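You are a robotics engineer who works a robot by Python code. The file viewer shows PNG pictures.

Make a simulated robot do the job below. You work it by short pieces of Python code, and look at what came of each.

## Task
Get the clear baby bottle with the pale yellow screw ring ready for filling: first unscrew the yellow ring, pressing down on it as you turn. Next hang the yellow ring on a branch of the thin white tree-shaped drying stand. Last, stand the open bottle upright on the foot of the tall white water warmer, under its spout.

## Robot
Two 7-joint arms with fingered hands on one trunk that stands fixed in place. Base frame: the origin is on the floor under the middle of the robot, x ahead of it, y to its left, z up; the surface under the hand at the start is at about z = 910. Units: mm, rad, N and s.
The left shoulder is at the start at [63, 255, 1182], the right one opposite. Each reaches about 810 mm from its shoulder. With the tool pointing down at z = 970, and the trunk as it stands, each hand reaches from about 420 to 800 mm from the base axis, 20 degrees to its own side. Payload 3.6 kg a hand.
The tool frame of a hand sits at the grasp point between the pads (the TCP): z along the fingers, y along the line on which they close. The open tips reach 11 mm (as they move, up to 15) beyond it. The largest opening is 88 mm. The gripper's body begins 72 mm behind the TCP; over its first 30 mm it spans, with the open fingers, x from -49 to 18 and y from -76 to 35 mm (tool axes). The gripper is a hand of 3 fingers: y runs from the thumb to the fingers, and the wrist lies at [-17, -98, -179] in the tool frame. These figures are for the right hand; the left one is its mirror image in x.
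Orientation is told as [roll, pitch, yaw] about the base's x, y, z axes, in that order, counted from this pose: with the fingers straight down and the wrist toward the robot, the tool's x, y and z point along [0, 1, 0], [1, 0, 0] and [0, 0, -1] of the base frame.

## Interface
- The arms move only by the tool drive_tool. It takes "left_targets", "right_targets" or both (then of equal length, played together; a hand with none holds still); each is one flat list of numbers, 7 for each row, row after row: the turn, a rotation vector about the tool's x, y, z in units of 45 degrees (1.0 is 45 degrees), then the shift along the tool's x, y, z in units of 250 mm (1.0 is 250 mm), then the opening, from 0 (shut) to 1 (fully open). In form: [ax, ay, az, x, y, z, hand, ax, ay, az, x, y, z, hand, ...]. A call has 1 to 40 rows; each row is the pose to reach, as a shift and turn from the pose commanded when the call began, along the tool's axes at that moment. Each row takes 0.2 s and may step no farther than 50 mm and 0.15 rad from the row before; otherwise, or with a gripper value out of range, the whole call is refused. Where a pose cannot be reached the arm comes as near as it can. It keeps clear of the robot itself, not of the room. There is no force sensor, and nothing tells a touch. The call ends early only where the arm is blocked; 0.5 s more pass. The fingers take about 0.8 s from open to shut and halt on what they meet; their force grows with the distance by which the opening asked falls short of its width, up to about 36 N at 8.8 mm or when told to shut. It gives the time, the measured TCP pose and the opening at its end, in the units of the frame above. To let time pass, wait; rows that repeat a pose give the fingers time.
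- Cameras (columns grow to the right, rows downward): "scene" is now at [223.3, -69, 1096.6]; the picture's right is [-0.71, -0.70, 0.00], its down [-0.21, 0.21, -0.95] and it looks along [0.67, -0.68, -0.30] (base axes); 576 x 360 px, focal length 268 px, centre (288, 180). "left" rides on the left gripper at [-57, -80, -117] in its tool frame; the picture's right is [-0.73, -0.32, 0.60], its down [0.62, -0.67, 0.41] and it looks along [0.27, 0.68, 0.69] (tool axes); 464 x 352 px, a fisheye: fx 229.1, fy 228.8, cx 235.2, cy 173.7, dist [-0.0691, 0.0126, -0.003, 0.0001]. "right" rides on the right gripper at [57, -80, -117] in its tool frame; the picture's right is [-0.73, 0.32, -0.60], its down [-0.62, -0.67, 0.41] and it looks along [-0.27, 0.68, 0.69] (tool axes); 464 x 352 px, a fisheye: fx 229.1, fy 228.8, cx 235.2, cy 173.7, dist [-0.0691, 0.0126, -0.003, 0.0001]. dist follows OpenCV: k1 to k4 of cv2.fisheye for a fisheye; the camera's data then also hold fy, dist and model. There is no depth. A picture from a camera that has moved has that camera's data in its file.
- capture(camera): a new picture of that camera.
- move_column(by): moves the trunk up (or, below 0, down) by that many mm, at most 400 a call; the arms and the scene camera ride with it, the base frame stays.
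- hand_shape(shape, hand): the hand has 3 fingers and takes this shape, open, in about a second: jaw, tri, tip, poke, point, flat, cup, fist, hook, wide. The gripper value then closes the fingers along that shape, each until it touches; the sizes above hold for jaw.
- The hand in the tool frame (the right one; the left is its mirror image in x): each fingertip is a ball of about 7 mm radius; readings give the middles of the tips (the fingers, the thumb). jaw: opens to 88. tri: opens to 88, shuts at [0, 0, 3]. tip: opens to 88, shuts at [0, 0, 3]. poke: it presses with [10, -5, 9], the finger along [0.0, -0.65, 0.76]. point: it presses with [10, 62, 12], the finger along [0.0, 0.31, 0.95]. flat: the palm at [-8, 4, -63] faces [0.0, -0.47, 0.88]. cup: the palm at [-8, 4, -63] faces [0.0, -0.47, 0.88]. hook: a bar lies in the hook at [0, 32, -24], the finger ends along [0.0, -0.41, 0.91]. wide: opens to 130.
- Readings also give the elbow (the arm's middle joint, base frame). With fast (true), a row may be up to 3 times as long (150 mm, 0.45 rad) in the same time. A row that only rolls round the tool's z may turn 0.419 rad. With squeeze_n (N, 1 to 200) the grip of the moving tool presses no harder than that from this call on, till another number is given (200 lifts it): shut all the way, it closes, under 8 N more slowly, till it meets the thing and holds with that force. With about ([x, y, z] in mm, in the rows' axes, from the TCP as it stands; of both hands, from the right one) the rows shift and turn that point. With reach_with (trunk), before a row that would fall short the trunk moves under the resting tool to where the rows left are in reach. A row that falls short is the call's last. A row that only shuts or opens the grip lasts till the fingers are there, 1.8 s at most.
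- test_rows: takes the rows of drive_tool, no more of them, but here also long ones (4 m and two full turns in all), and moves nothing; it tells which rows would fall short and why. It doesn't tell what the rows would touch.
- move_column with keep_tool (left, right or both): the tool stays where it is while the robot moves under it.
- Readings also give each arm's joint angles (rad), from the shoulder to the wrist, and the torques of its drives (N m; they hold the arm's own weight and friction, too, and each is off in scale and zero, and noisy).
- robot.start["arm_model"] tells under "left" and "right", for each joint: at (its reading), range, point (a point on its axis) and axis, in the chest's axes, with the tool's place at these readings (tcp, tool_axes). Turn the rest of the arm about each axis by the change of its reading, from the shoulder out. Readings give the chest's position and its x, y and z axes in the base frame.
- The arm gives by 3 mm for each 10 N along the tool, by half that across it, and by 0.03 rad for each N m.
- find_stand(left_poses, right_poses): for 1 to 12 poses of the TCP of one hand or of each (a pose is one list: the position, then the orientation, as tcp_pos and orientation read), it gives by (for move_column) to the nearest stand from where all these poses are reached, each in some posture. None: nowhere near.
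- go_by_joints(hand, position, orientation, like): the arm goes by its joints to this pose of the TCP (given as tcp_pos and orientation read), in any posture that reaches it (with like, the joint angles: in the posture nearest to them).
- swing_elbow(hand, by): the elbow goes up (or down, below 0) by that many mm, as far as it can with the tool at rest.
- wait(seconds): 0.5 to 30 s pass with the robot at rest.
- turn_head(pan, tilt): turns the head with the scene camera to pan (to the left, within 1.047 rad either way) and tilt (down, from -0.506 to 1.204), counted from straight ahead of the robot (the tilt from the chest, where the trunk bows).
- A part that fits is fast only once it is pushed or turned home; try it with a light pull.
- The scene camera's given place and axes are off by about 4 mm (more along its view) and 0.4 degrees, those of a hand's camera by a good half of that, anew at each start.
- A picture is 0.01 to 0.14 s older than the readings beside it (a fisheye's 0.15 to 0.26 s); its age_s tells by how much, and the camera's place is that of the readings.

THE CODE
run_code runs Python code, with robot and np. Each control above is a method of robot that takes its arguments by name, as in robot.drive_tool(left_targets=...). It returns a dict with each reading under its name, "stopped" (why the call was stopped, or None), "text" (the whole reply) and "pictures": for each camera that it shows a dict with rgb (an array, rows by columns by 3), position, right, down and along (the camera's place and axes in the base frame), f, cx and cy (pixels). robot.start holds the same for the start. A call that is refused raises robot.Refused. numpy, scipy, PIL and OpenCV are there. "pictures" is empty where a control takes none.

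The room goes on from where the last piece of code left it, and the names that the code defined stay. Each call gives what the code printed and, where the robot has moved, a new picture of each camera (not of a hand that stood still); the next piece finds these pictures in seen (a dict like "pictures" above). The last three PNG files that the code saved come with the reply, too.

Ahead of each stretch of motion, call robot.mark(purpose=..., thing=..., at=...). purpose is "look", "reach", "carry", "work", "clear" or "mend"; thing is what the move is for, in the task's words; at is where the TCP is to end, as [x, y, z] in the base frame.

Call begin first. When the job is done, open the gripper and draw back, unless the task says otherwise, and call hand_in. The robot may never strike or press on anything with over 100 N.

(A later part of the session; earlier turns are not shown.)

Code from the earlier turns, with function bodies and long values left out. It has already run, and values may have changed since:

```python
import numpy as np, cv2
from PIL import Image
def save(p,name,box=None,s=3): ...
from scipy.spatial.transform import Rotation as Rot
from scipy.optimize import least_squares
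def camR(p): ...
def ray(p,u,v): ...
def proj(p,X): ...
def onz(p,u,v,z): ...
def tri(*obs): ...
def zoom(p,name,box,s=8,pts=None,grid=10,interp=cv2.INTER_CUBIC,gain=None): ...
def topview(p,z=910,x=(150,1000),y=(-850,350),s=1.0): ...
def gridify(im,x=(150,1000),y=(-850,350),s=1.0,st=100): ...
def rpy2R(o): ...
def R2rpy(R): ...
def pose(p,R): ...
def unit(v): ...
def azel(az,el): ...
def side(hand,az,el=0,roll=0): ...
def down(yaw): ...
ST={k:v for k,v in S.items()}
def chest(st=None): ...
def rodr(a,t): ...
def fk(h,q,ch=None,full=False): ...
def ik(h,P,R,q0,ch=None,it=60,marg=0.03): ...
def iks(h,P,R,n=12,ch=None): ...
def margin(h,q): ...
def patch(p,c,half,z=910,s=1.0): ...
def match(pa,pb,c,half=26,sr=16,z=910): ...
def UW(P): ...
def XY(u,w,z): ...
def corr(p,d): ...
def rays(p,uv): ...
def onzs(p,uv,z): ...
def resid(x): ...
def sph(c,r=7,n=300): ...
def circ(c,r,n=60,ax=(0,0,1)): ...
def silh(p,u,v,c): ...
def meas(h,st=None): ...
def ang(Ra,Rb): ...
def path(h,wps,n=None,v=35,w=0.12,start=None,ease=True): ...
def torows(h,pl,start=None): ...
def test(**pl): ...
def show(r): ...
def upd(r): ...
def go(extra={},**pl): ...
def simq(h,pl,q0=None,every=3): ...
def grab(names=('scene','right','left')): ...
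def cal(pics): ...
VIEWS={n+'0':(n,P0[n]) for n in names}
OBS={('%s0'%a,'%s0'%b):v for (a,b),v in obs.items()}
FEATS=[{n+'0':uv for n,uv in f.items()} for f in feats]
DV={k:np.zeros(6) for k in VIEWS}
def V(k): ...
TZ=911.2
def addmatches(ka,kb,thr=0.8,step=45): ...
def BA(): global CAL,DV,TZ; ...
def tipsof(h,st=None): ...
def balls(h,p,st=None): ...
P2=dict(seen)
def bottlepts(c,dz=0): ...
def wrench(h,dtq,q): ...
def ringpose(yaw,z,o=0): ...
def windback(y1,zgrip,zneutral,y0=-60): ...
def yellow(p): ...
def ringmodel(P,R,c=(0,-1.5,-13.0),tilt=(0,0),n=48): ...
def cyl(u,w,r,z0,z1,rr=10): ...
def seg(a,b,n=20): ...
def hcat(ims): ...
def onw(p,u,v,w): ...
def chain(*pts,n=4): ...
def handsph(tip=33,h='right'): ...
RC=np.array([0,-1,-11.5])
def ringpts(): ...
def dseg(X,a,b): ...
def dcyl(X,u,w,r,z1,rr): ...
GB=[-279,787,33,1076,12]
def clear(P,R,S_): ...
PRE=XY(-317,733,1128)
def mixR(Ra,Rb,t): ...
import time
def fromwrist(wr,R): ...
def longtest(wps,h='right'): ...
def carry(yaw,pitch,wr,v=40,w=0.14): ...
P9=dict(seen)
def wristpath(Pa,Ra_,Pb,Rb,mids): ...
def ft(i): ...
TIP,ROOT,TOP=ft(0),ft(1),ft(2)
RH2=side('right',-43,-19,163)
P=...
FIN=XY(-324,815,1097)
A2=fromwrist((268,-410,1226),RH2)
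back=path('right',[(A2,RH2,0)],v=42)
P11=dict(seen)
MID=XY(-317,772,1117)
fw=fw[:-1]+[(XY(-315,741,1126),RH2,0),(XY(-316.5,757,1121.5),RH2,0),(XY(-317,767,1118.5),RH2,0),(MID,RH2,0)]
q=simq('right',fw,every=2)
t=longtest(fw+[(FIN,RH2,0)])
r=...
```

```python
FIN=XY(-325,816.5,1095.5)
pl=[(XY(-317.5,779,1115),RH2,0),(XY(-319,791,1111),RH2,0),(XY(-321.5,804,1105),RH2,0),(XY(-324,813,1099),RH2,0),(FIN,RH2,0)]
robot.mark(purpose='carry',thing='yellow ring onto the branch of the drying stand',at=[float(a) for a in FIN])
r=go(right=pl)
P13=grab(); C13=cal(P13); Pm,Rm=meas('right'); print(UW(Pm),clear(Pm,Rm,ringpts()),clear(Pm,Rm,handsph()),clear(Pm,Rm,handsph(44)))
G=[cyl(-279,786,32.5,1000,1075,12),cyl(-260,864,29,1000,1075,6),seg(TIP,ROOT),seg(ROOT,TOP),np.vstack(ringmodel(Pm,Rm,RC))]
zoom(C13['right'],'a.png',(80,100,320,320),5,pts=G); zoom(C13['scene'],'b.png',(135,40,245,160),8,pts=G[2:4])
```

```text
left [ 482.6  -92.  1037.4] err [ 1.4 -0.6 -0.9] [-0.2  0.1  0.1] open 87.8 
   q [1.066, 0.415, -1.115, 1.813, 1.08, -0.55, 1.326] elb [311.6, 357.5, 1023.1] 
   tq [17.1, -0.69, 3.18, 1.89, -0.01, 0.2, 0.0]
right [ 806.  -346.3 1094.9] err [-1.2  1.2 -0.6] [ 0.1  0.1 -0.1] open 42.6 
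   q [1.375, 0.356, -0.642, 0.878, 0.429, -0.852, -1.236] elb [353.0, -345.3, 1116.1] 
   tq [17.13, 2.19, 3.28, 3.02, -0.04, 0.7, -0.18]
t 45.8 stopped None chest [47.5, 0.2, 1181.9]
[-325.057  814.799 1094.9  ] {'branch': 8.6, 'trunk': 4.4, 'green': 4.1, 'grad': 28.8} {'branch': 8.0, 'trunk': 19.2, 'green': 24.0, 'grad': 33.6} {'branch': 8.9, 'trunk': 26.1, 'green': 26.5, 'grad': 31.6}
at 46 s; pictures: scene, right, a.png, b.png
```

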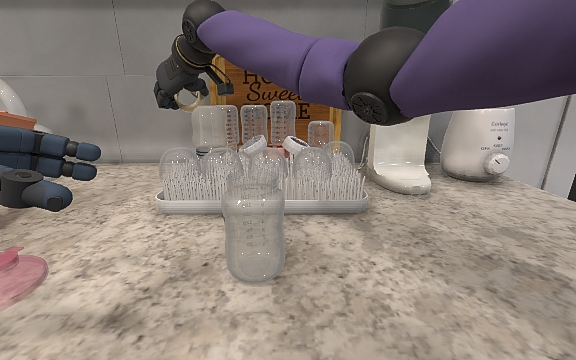

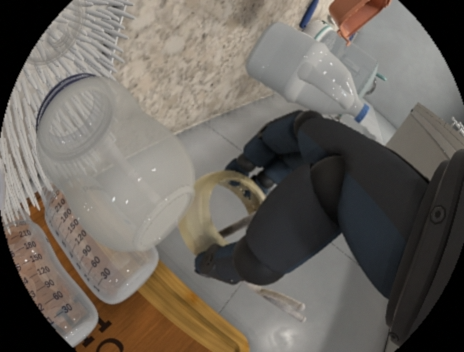

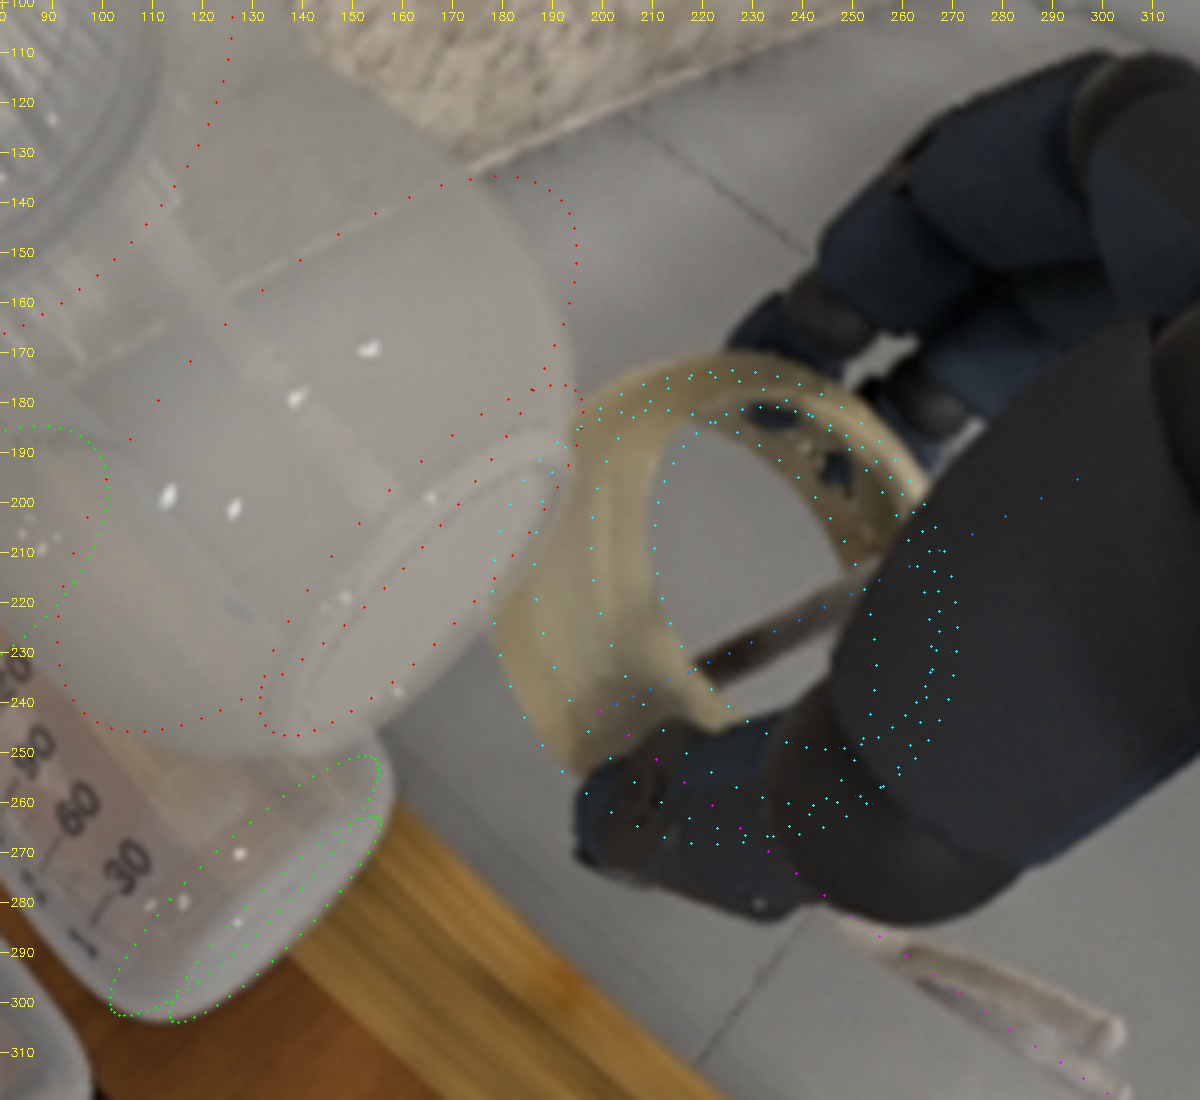

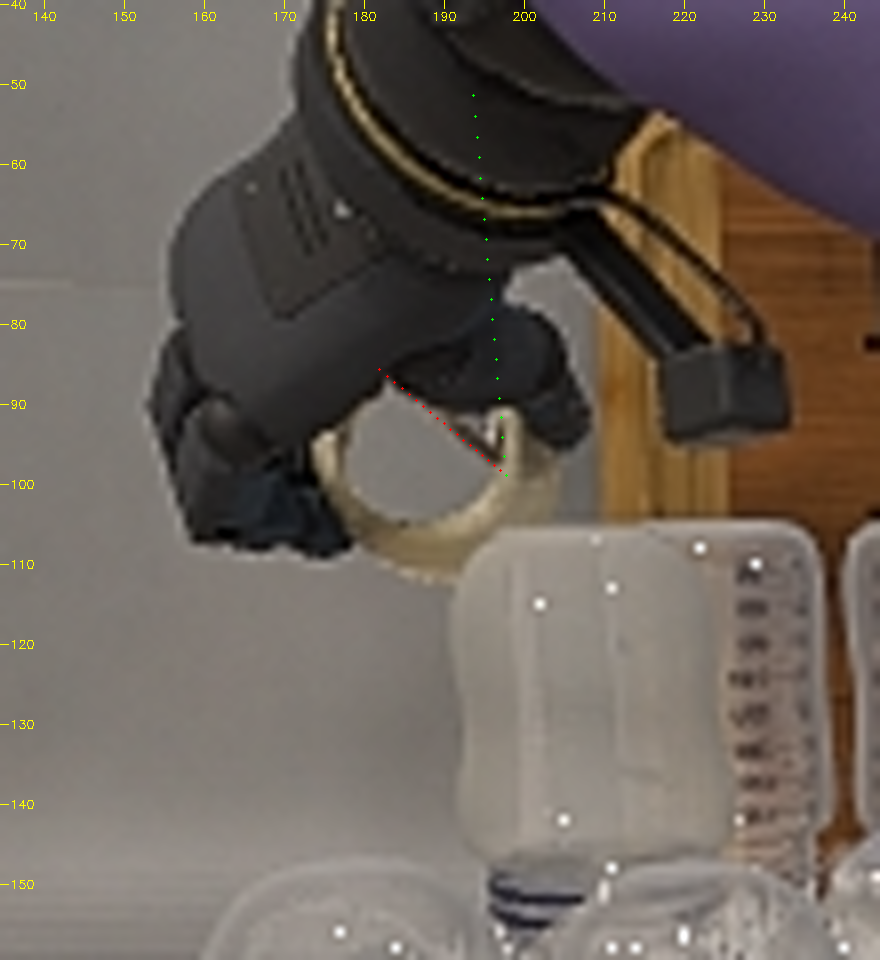

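```python
robot.mark(purpose='clear',thing='yellow ring: let go on the branch',at=[float(a) for a in FIN])
r=go(right=[(FIN,RH2,1.0)])
P14=grab(); C14=cal(P14)
zoom(C14['right'],'a.png',(80,100,320,320),5,pts=G[2:4]); zoom(C14['scene'],'b.png',(135,40,245,160),8,pts=G[2:4])
```

```text
left [ 482.6  -92.  1037.4] err [ 1.4 -0.6 -0.9] [-0.2  0.1  0.1] open 87.8 
   q [1.066, 0.415, -1.115, 1.813, 1.08, -0.55, 1.326] elb [311.9, 357.5, 1019.2] 
   tq [16.97, -1.05, 3.15, 2.03, -0.09, 0.25, -0.05]
right [ 806.  -346.3 1095.1] err [-1.2  1.2 -0.4] [ 0.1  0.1 -0.1] open 87.7 
   q [1.377, 0.356, -0.642, 0.878, 0.429, -0.852, -1.236] elb [353.0, -345.3, 1116.1] 
   tq [16.8, 1.65, 3.0, 2.85, 0.01, 0.71, -0.16]
t 47.4 stopped None chest [47.5, 0.2, 1181.9]
at 47 s; pictures: scene, right, a.png, b.png
```

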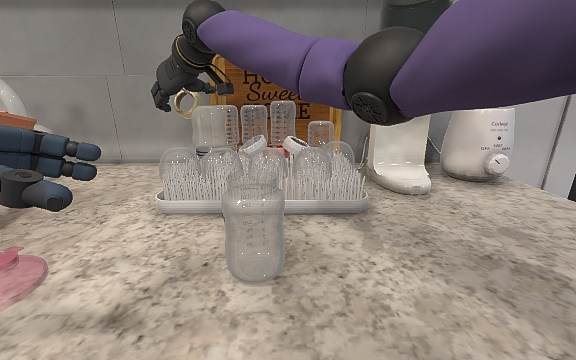

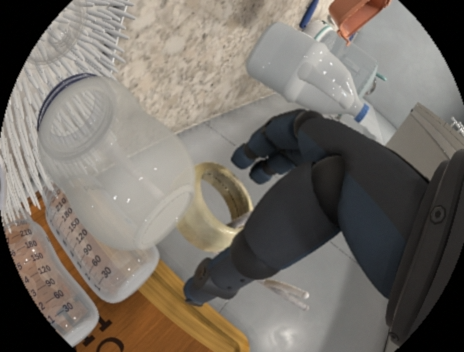

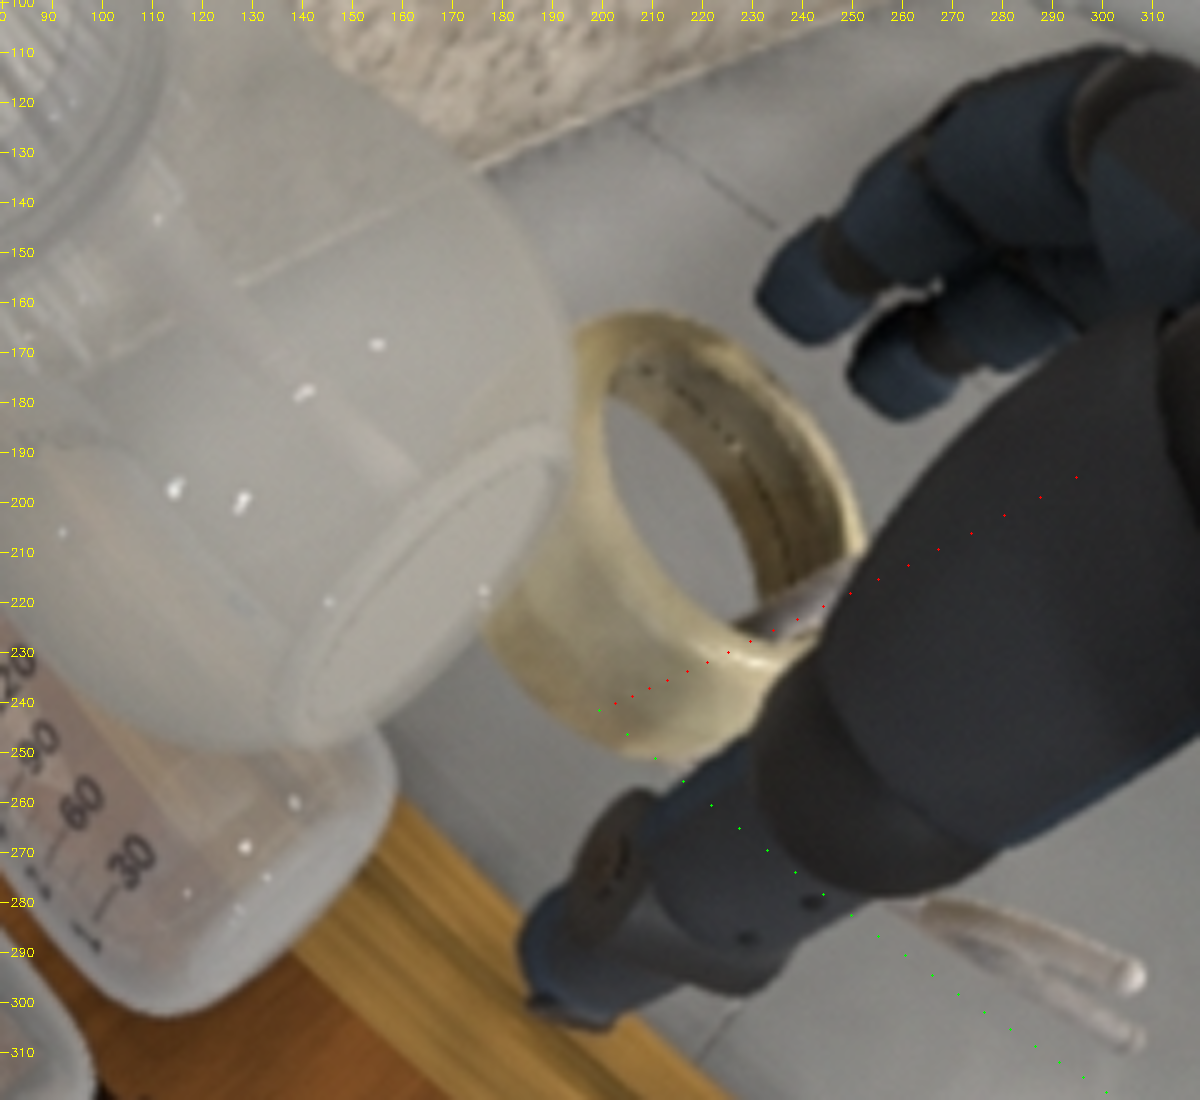

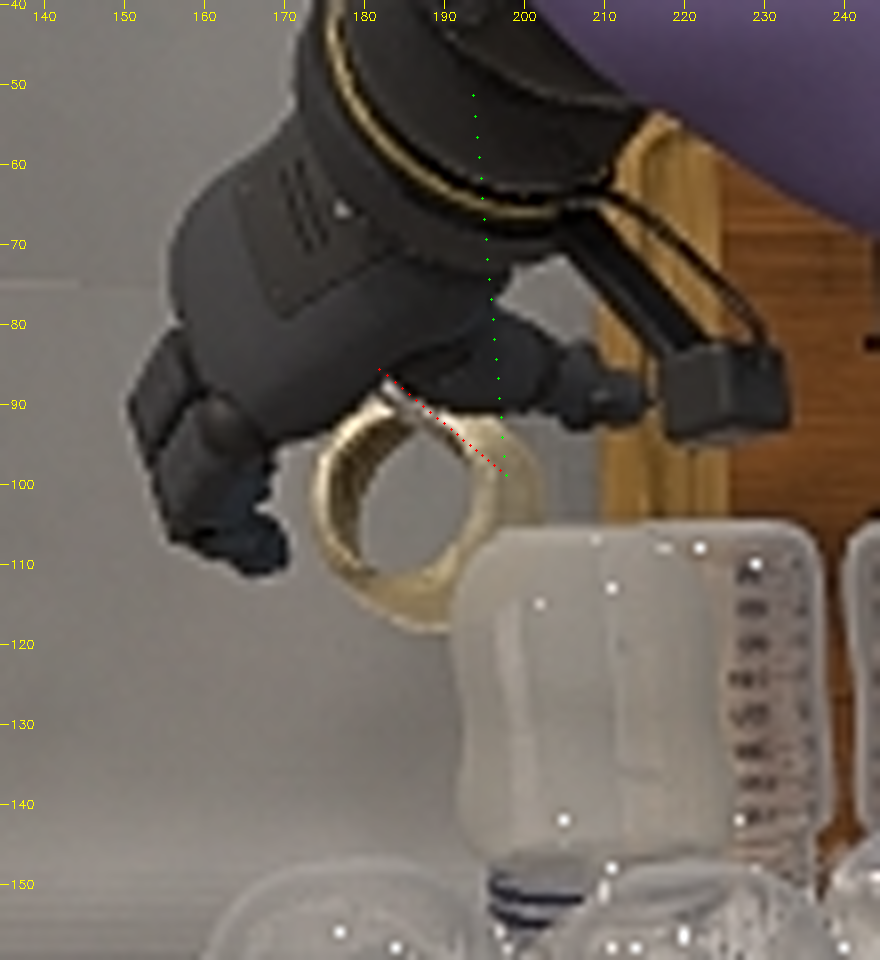

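```python
time.sleep(1.5)
P15=grab(); C15=cal(P15)
a=zoom(C13['right'],None,(150,140,330,330),4);b=zoom(C14['right'],None,(150,140,330,330),4);c=zoom(C15['right'],None,(150,140,330,330),4)
Image.fromarray(hcat([a,b,c])).save('a.png')
bx=(160,70,235,165)
Image.fromarray(hcat([zoom(p,None,bx,7) for p in (V('scene0'),C13['scene'],C15['scene'])])).save('b.png')
zoom(C15['left'],'c.png',(200,10,300,130),8,pts=G[2:4])
```

```text
at 47 s; pictures: b.png, c.png
```

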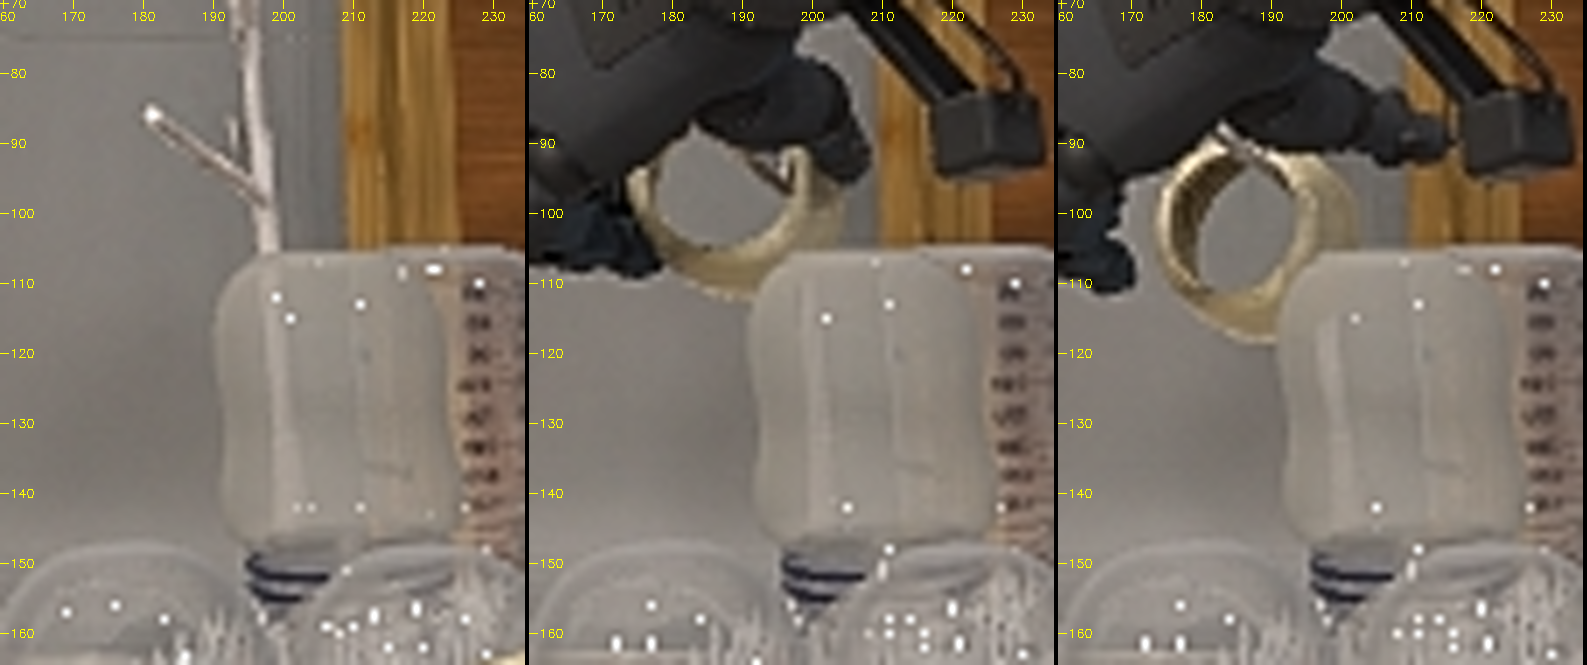

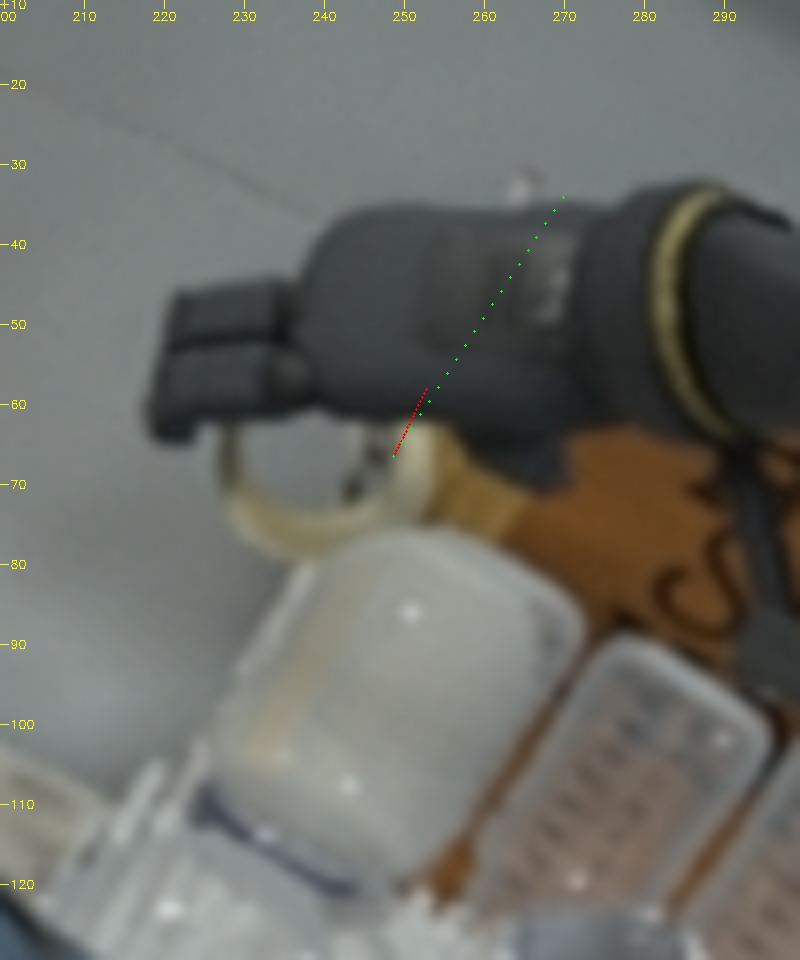

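```python
bx=(235,15,290,85)
Image.fromarray(hcat([zoom(p,None,bx,11,gain=(40,200)) for p in (cal(P9)['left'],C13['left'],C15['left'])])).save('a.png')
bx=(230,250,330,335)
Image.fromarray(hcat([zoom(p,None,bx,6) for p in (C13['right'],C14['right'],C15['right'])])).save('d.png')
print(np.abs(P14['right']['rgb'].astype(float)-P15['right']['rgb']).mean())
```

```text
1.7363913923719958
at 47 s; pictures: a.png, d.png
```

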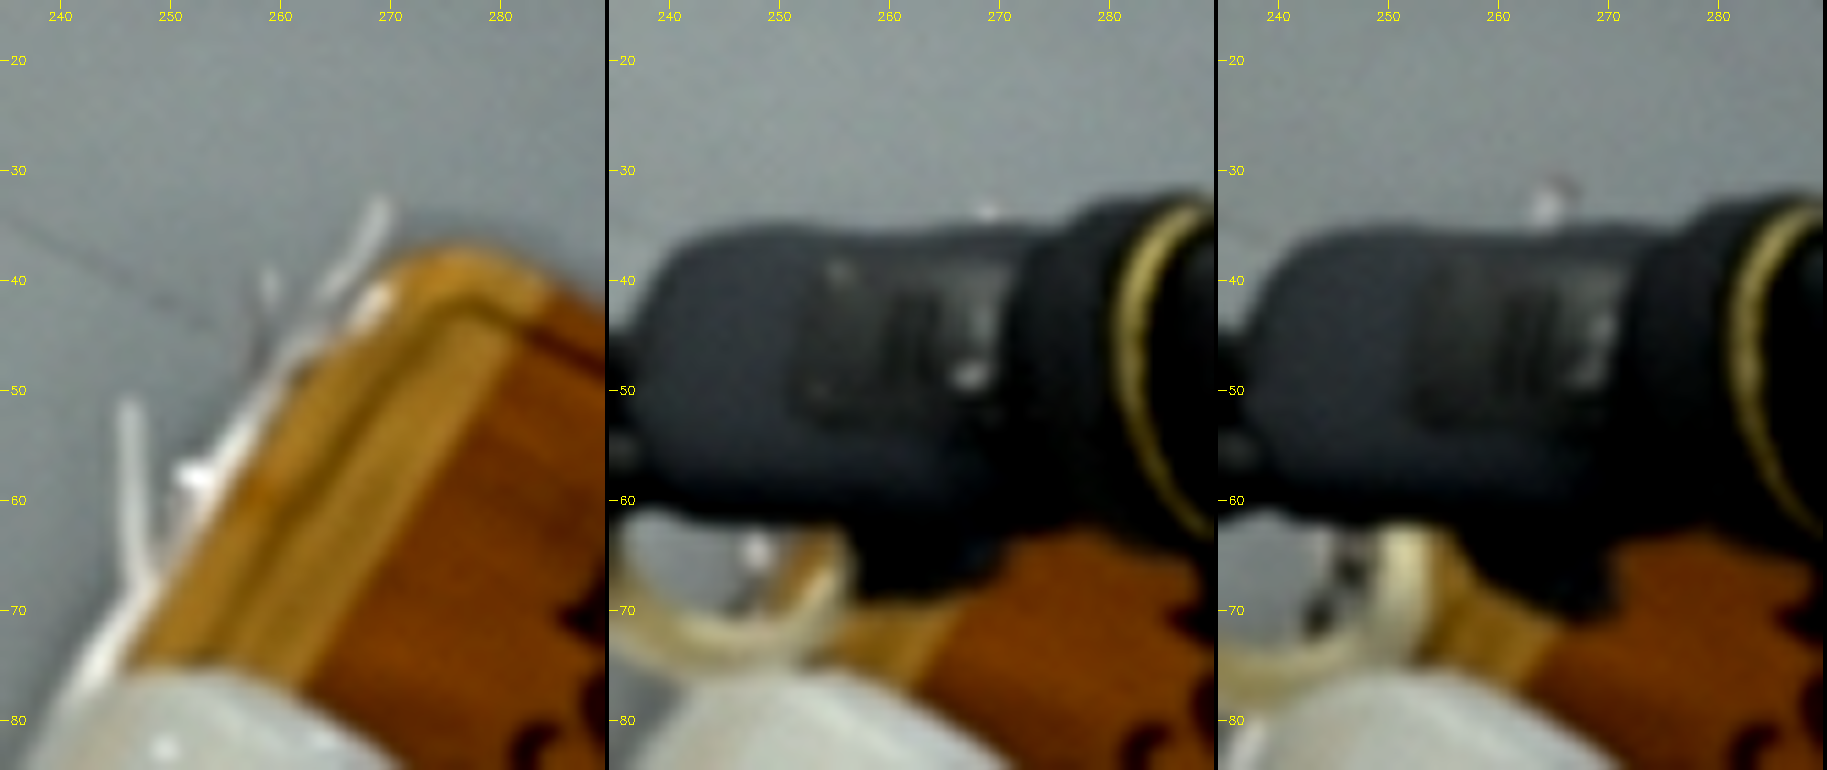

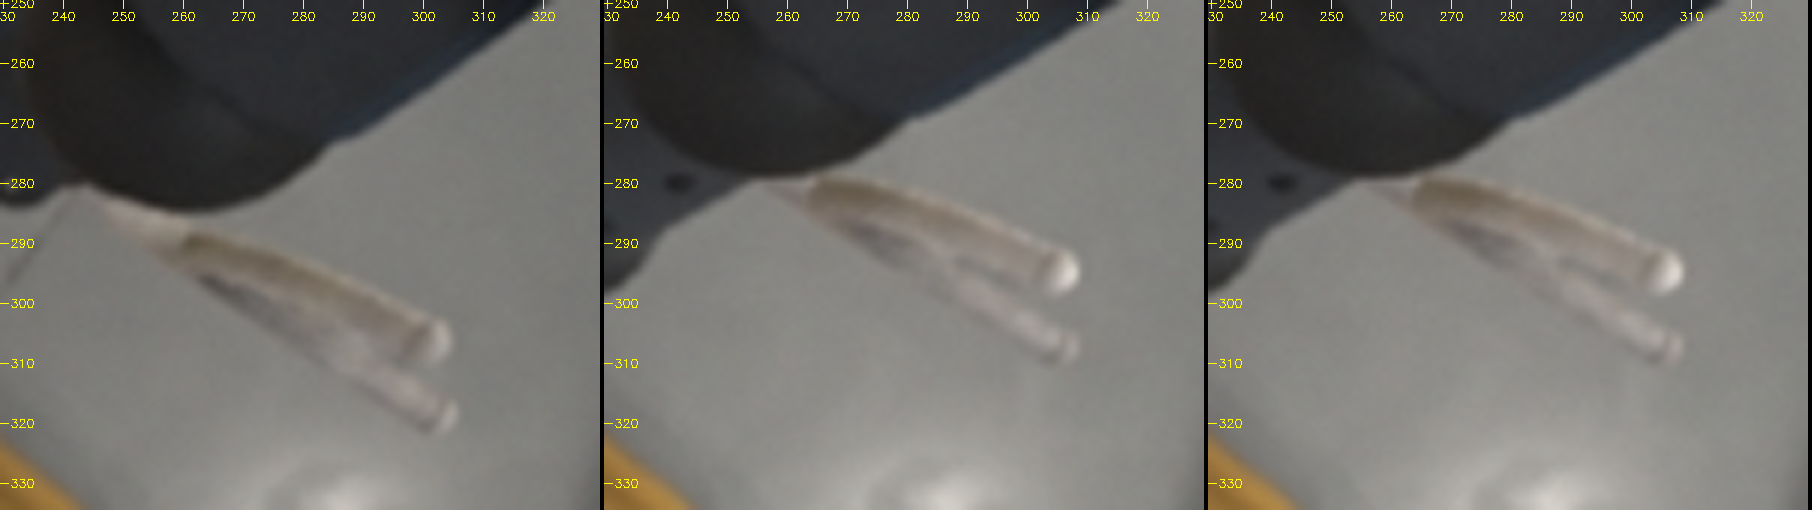

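```python
t0_=tri((C13['right'],303,318.5),(C13['left'],269.3,33.3)); t1_=tri((C15['right'],306,307.3),(C15['left'],265.3,31.7))
print(UW(t0_[0]),t0_[1],UW(t1_[0]),t1_[1])
s0_=tri((C13['right'],301.5,306),(C13['left'],269.3,41.3)); print(UW(s0_[0]),s0_[1])
# rigid tilt about the foot in the rack, plus a turn about the trunk
FOOT=XY(-312,843,935)
def moved(X,x): return FOOT+Rot.from_rotvec(x[:3]).apply(X-FOOT)
def rs(x):
    r=[proj(C15['right'],moved(t0_[0],x))[0]-proj(C13['right'],t0_[0])[0]-np.array([3,-11.2]),
       proj(C15['right'],moved(s0_[0],x))[0]-proj(C13['right'],s0_[0])[0]-np.array([3.8,-11.3]),
       proj(C15['left'],moved(t0_[0],x))[0]-proj(C13['left'],t0_[0])[0]-np.array([-4,-1.6]),
       proj(C15['scene'],moved(TIP,x))[0]-np.array([182.7,87.5])]
    return np.concatenate(r)
so=least_squares(rs,np.zeros(3)); print(np.degrees(so.x),so.fun)
TIP2,ROOT2,TOP2=[moved(X,so.x) for X in (TIP,ROOT,TOP)]
print(UW(TIP2),UW(ROOT2),UW(TOP2)); Pm,Rm=meas('right'); print('tip in tool',Rm.T@(TIP2-Pm),Rm.T@(TIP-Pm))
```

```text
[-313.41   845.241 1187.974] [0.931 0.931] [-323.531  845.136 1186.439] [0.571 0.571]
[-304.385  817.266 1167.036] [0.053 0.053]
[-1.663  2.114  4.47 ] [ 1.219 -0.479 -0.357  1.633 -0.621 -0.701 -1.677 -1.926]
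[-317.292  763.115 1114.064] [-319.638  843.134 1087.902] [-323.378  845.111 1185.857]
tip in tool [  0.901  -6.07  -55.259] [  1.958  -7.904 -55.87 ]
at 47 s; pictures: none, as the robot has not moved
```

```python
VIEWS['right11']=('right',P11['right']); DV['right11']=np.zeros(6)
VIEWS['left9']=('left',P9['left']); DV['left9']=np.zeros(6)
VIEWS['right2']=('right',P2['right']); DV['right2']=np.zeros(6)
for ka,kb in (('right11','scene0'),('right11','right0'),('right11','left0'),('left9','scene0'),('left9','left0'),('left9','right0'),('right2','scene0'),('right2','right0')): addmatches(ka,kb,step=40)
BA()
zoom(V('right11'),'a.png',(0,150,170,352),6,gain=(60,220))
Image.fromarray(hcat([zoom(V('left9'),None,(330,120,430,245),8),zoom(V('right2'),None,(310,70,430,170),7)])).save('b.png')
zoom(V('scene0'),'c.png',(358,65,452,200),9,gain=(80,220))
```

```text
right11 scene0 5 [-5.259 -2.068]
right11 right0 12 [-6.092 -2.273]
right11 left0 10 [-5.888 -2.371]
left9 scene0 20 [-0.158 -1.231]
left9 left0 27 [ 0.738 -1.019]
left9 right0 31 [-0.216 -1.187]
right2 scene0 28 [-1.734  0.813]
right2 right0 23 [-1.557  0.999]
rms 0.3940515705180219 TZ 910.7831195899798
scene [-0.945 -1.194  4.284 -0.201 -0.199  0.175]
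right [ 0.943  1.834  6.811 -0.224 -0.024  0.118]
left [ 2.403  2.98   3.411  0.004 -0.243  0.068]
scene0 [-0.026 -0.022  0.079 -0.005 -0.009  0.016] [ 3.872 -2.539 -0.149]
right0 [-0.099 -0.517 -0.133 -0.049  0.02   0.019] [ 3.906 -3.216 -4.633]
left0 [-0.199  0.013  1.609  0.013  0.016  0.057] [ 0.69   1.594 -6.   ]
scene1 [-0.074 -0.102  0.051 -0.02  -0.016  0.006] [ 3.904 -2.504 -0.063]
right1 [ 0.094 -0.562  0.822 -0.035 -0.053 -0.02 ] [-0.828 -5.82  -5.138]
left1 [-0.371  0.109  0.054 -0.011 -0.016 -0.045] [-1.615 -3.801 -2.934]
right10 [-0.029  0.867  0.811 -0.076  0.264  0.039] [ 8.08  -0.833  0.501]
right11 [-0.089 -0.307 -0.699  0.105 -0.068 -0.039] [ 6.329 -0.211  0.573]
left9 [ 1.434  0.188 -0.713 -0.001 -0.05   0.007] [-3.036 -4.45  -1.736]
right2 [ 0.273  1.454 -0.189  0.017 -0.047  0.028] [-2.783 -4.666 -5.16 ]
[ 762.508 -316.175 1113.841] [-315.605  762.744 1113.841] [0.312 0.19  0.312 0.133]
[ 817.319 -374.603 1088.186] [-313.048  842.816 1088.186] [0.703 0.427 0.924 0.886]
[ 817.653 -376.368 1186.037] [-312.035  844.301 1186.037] [1.077 0.769 2.18  0.438]
[ 418.178 -608.423 1172.254] [ 134.523  725.917 1172.254] [0.093 0.093]
[ 437.767 -225.994 1026.602] [-149.747  469.35  1026.602] [0.181 0.744 0.603 0.352 0.847]
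at 47 s; pictures: a.png, b.png, c.png
```

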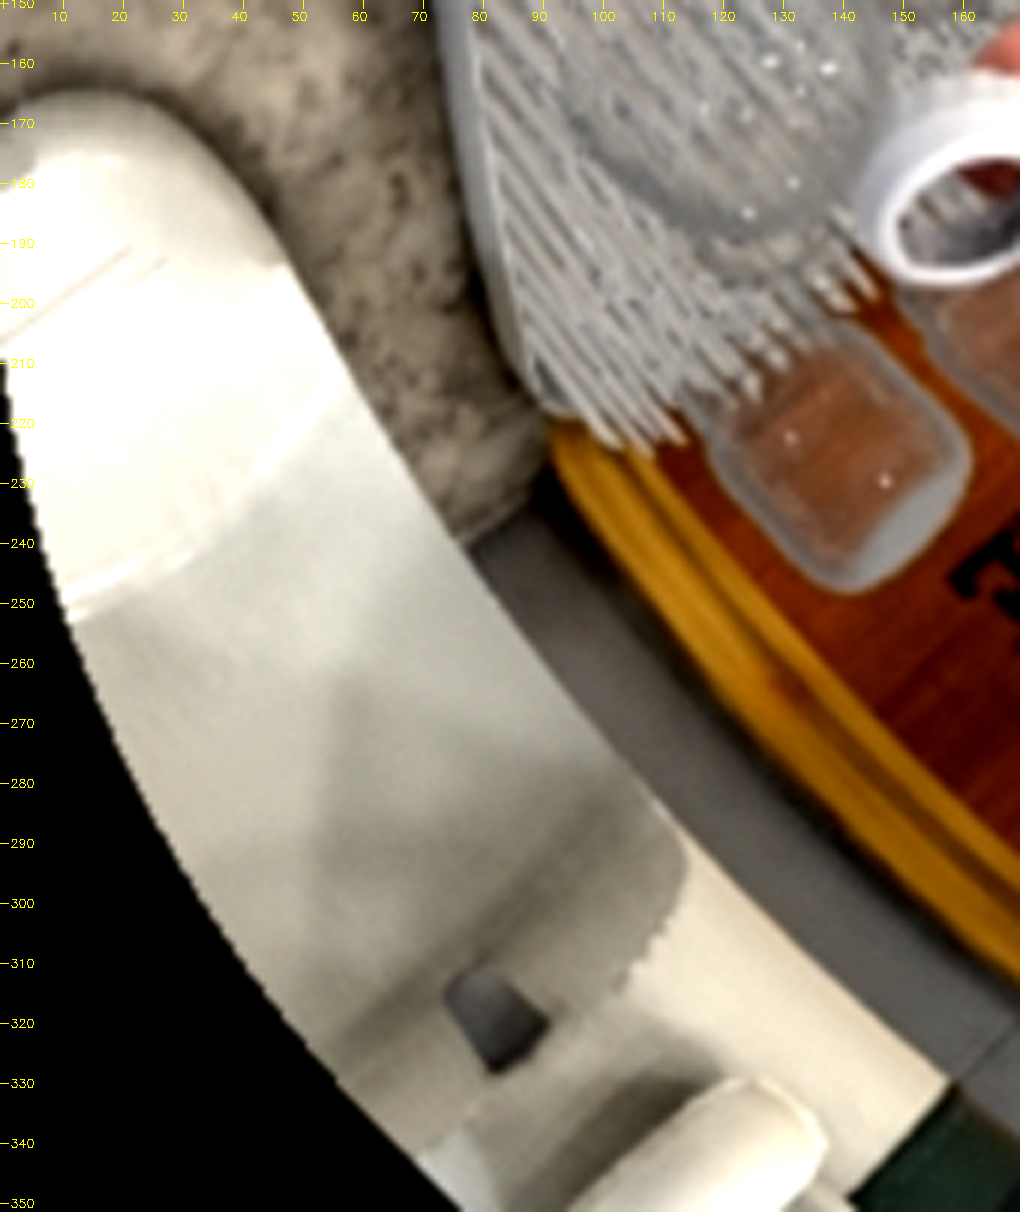

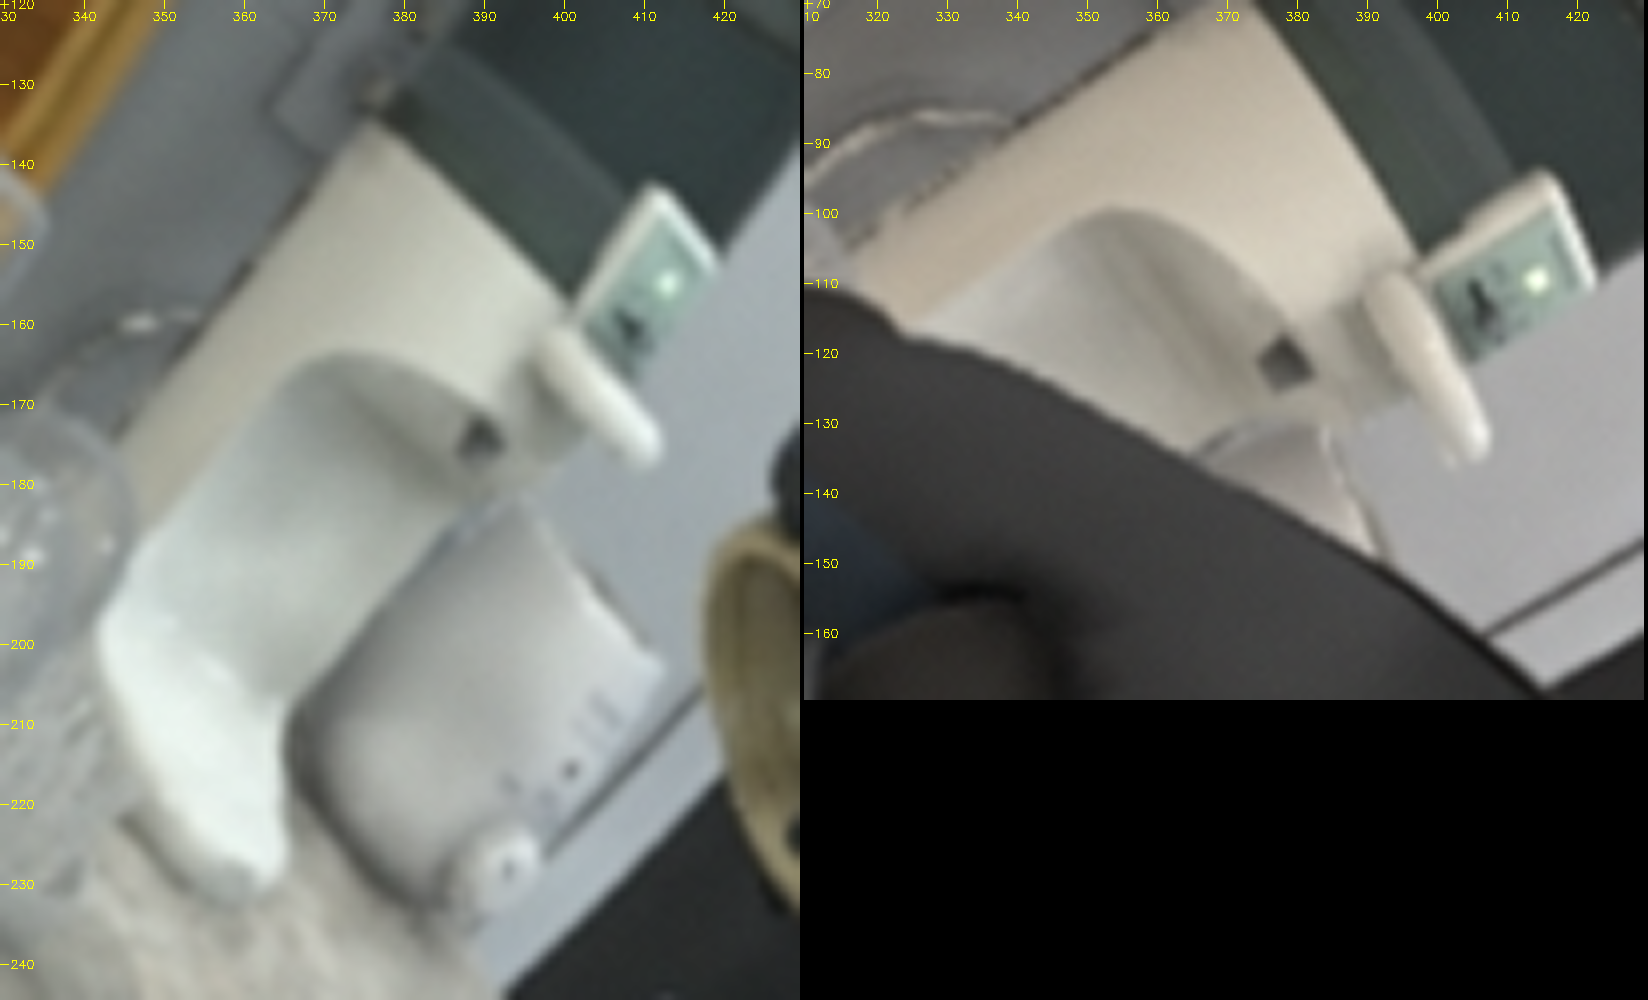

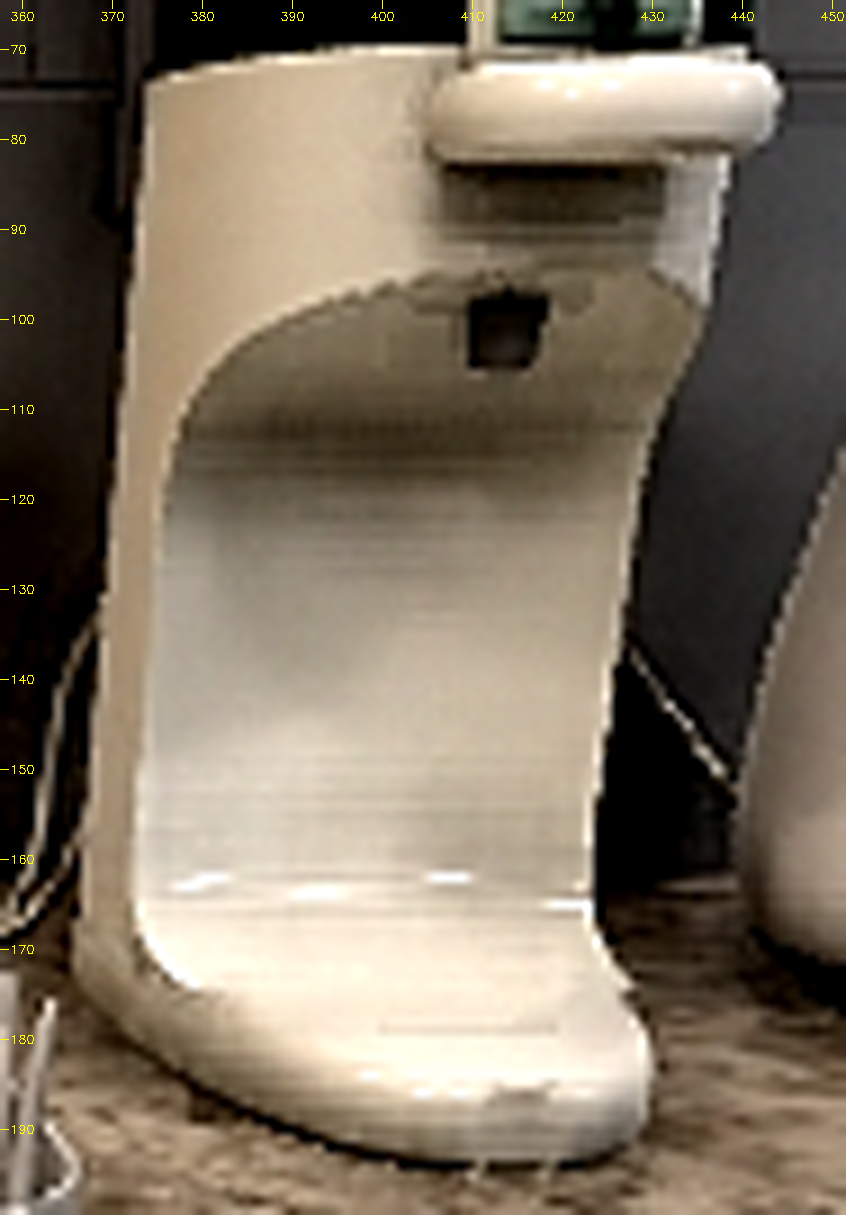

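```python
for nm,o in {'spout tip':[('scene0',413.2,105.2),('right11',77.3,313.2),('left9',387.8,175.8),('right2',376.2,123.3)],
             'spout mid':[('scene0',413.7,101.3),('right11',81.8,318.5),('left9',389.6,174.2),('right2',378.2,121.5)],
             'led':[('scene0',426.5,49),('right0',338,254.6),('left9',413,155),('right2',414.2,109.6)],
             'groove left end':[('scene0',400,178.8),('right11',21.5,190.7)],
             'groove left end b':[('scene0',400,178.8),('right11',27,192.3)]}.items():
    X,e=tri(*[(V(k),u,v) for k,u,v in o]); print(nm,X,UW(X),e)
print('outline on counter',[UW(onz(V('scene0'),u,v,TZ)).round()[:2] for u,v in ((366,173),(375,182.5),(390,190),(405,193.3),(418,193.7),(427,191))])
print([UW(onz(V('right11'),u,v,TZ)).round()[:2] for u,v in ((3,167),(15,164.3),(28,169),(38,179.5),(46,191))])
for z in (925,930,935): print(z,'groove',[UW(onz(V('scene0'),u,v,z)).round()[:2] for u,v in ((400,178.8),(419,178.8))],[UW(onz(V('right11'),u,v,z)).round()[:2] for u,v in ((21.5,190.7),(1,206),(27,192.3))],'back',[UW(onz(V('scene0'),u,v,z)).round()[:2] for u,v in ((374,166),(393,165),(423,166))],[UW(onz(V('right11'),u,v,z)).round()[:2] for u,v in ((55,218),(40,234),(12,251))])
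Cn=cal(P9); Cm=cal(P15)
b3=np.array([436.5,-226.0])
bp=[circ([*b3,1023],25.5),circ([*b3,992],32),circ([*b3,TZ],24),circ([*b3,930],32)]
Image.fromarray(hcat([zoom(Cm['scene'],None,(205,155,300,295),6,pts=bp),zoom(Cn['right'],None,(120,230,215,325),8,pts=bp)])).save('a.png')
zoom(Cm['left'],'b.png',(255,210,360,305),8,pts=bp)
```

```text
spout tip [ 435.221 -626.592 1076.994] [ 135.319  750.815 1076.994] [0.615 1.455 2.627 1.343]
spout mid [ 435.215 -626.569 1083.788] [ 135.308  750.794 1083.788] [0.413 1.465 2.034 0.542]
led [ 417.682 -608.019 1171.96 ] [ 134.588  725.28  1171.96 ] [0.309 0.643 0.541 0.439]
groove left end [ 427.731 -590.626  936.017] [115.184 720.087 936.017] [0.125 0.125]
groove left end b [ 430.937 -589.116  938.218] [111.849 721.287 938.218] [3.959 3.959]
outline on counter [array([ 86., 850.]), array([ 84., 774.]), array([100., 725.]), array([122., 705.]), array([147., 703.]), array([172., 718.])]
[array([129., 695.]), array([111., 702.]), array([ 95., 720.]), array([ 86., 745.]), array([ 80., 774.])]
925 groove [array([131., 755.]), array([171., 755.])] [array([116., 731.]), array([155., 732.]), array([109., 739.])] back [array([109., 864.]), array([160., 873.]), array([231., 862.])] [array([ 85., 822.]), array([124., 833.]), array([188., 822.])]
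930 groove [array([124., 739.]), array([163., 739.])] [array([116., 726.]), array([153., 727.]), array([109., 734.])] back [array([102., 845.]), array([152., 853.]), array([221., 843.])] [array([ 86., 814.]), array([124., 825.]), array([186., 815.])]
935 groove [array([117., 724.]), array([155., 723.])] [array([115., 721.]), array([152., 722.]), array([109., 729.])] back [array([ 96., 826.]), array([144., 834.]), array([211., 824.])] [array([ 86., 807.]), array([123., 818.]), array([184., 807.])]
at 47 s; pictures: a.png, b.png
```

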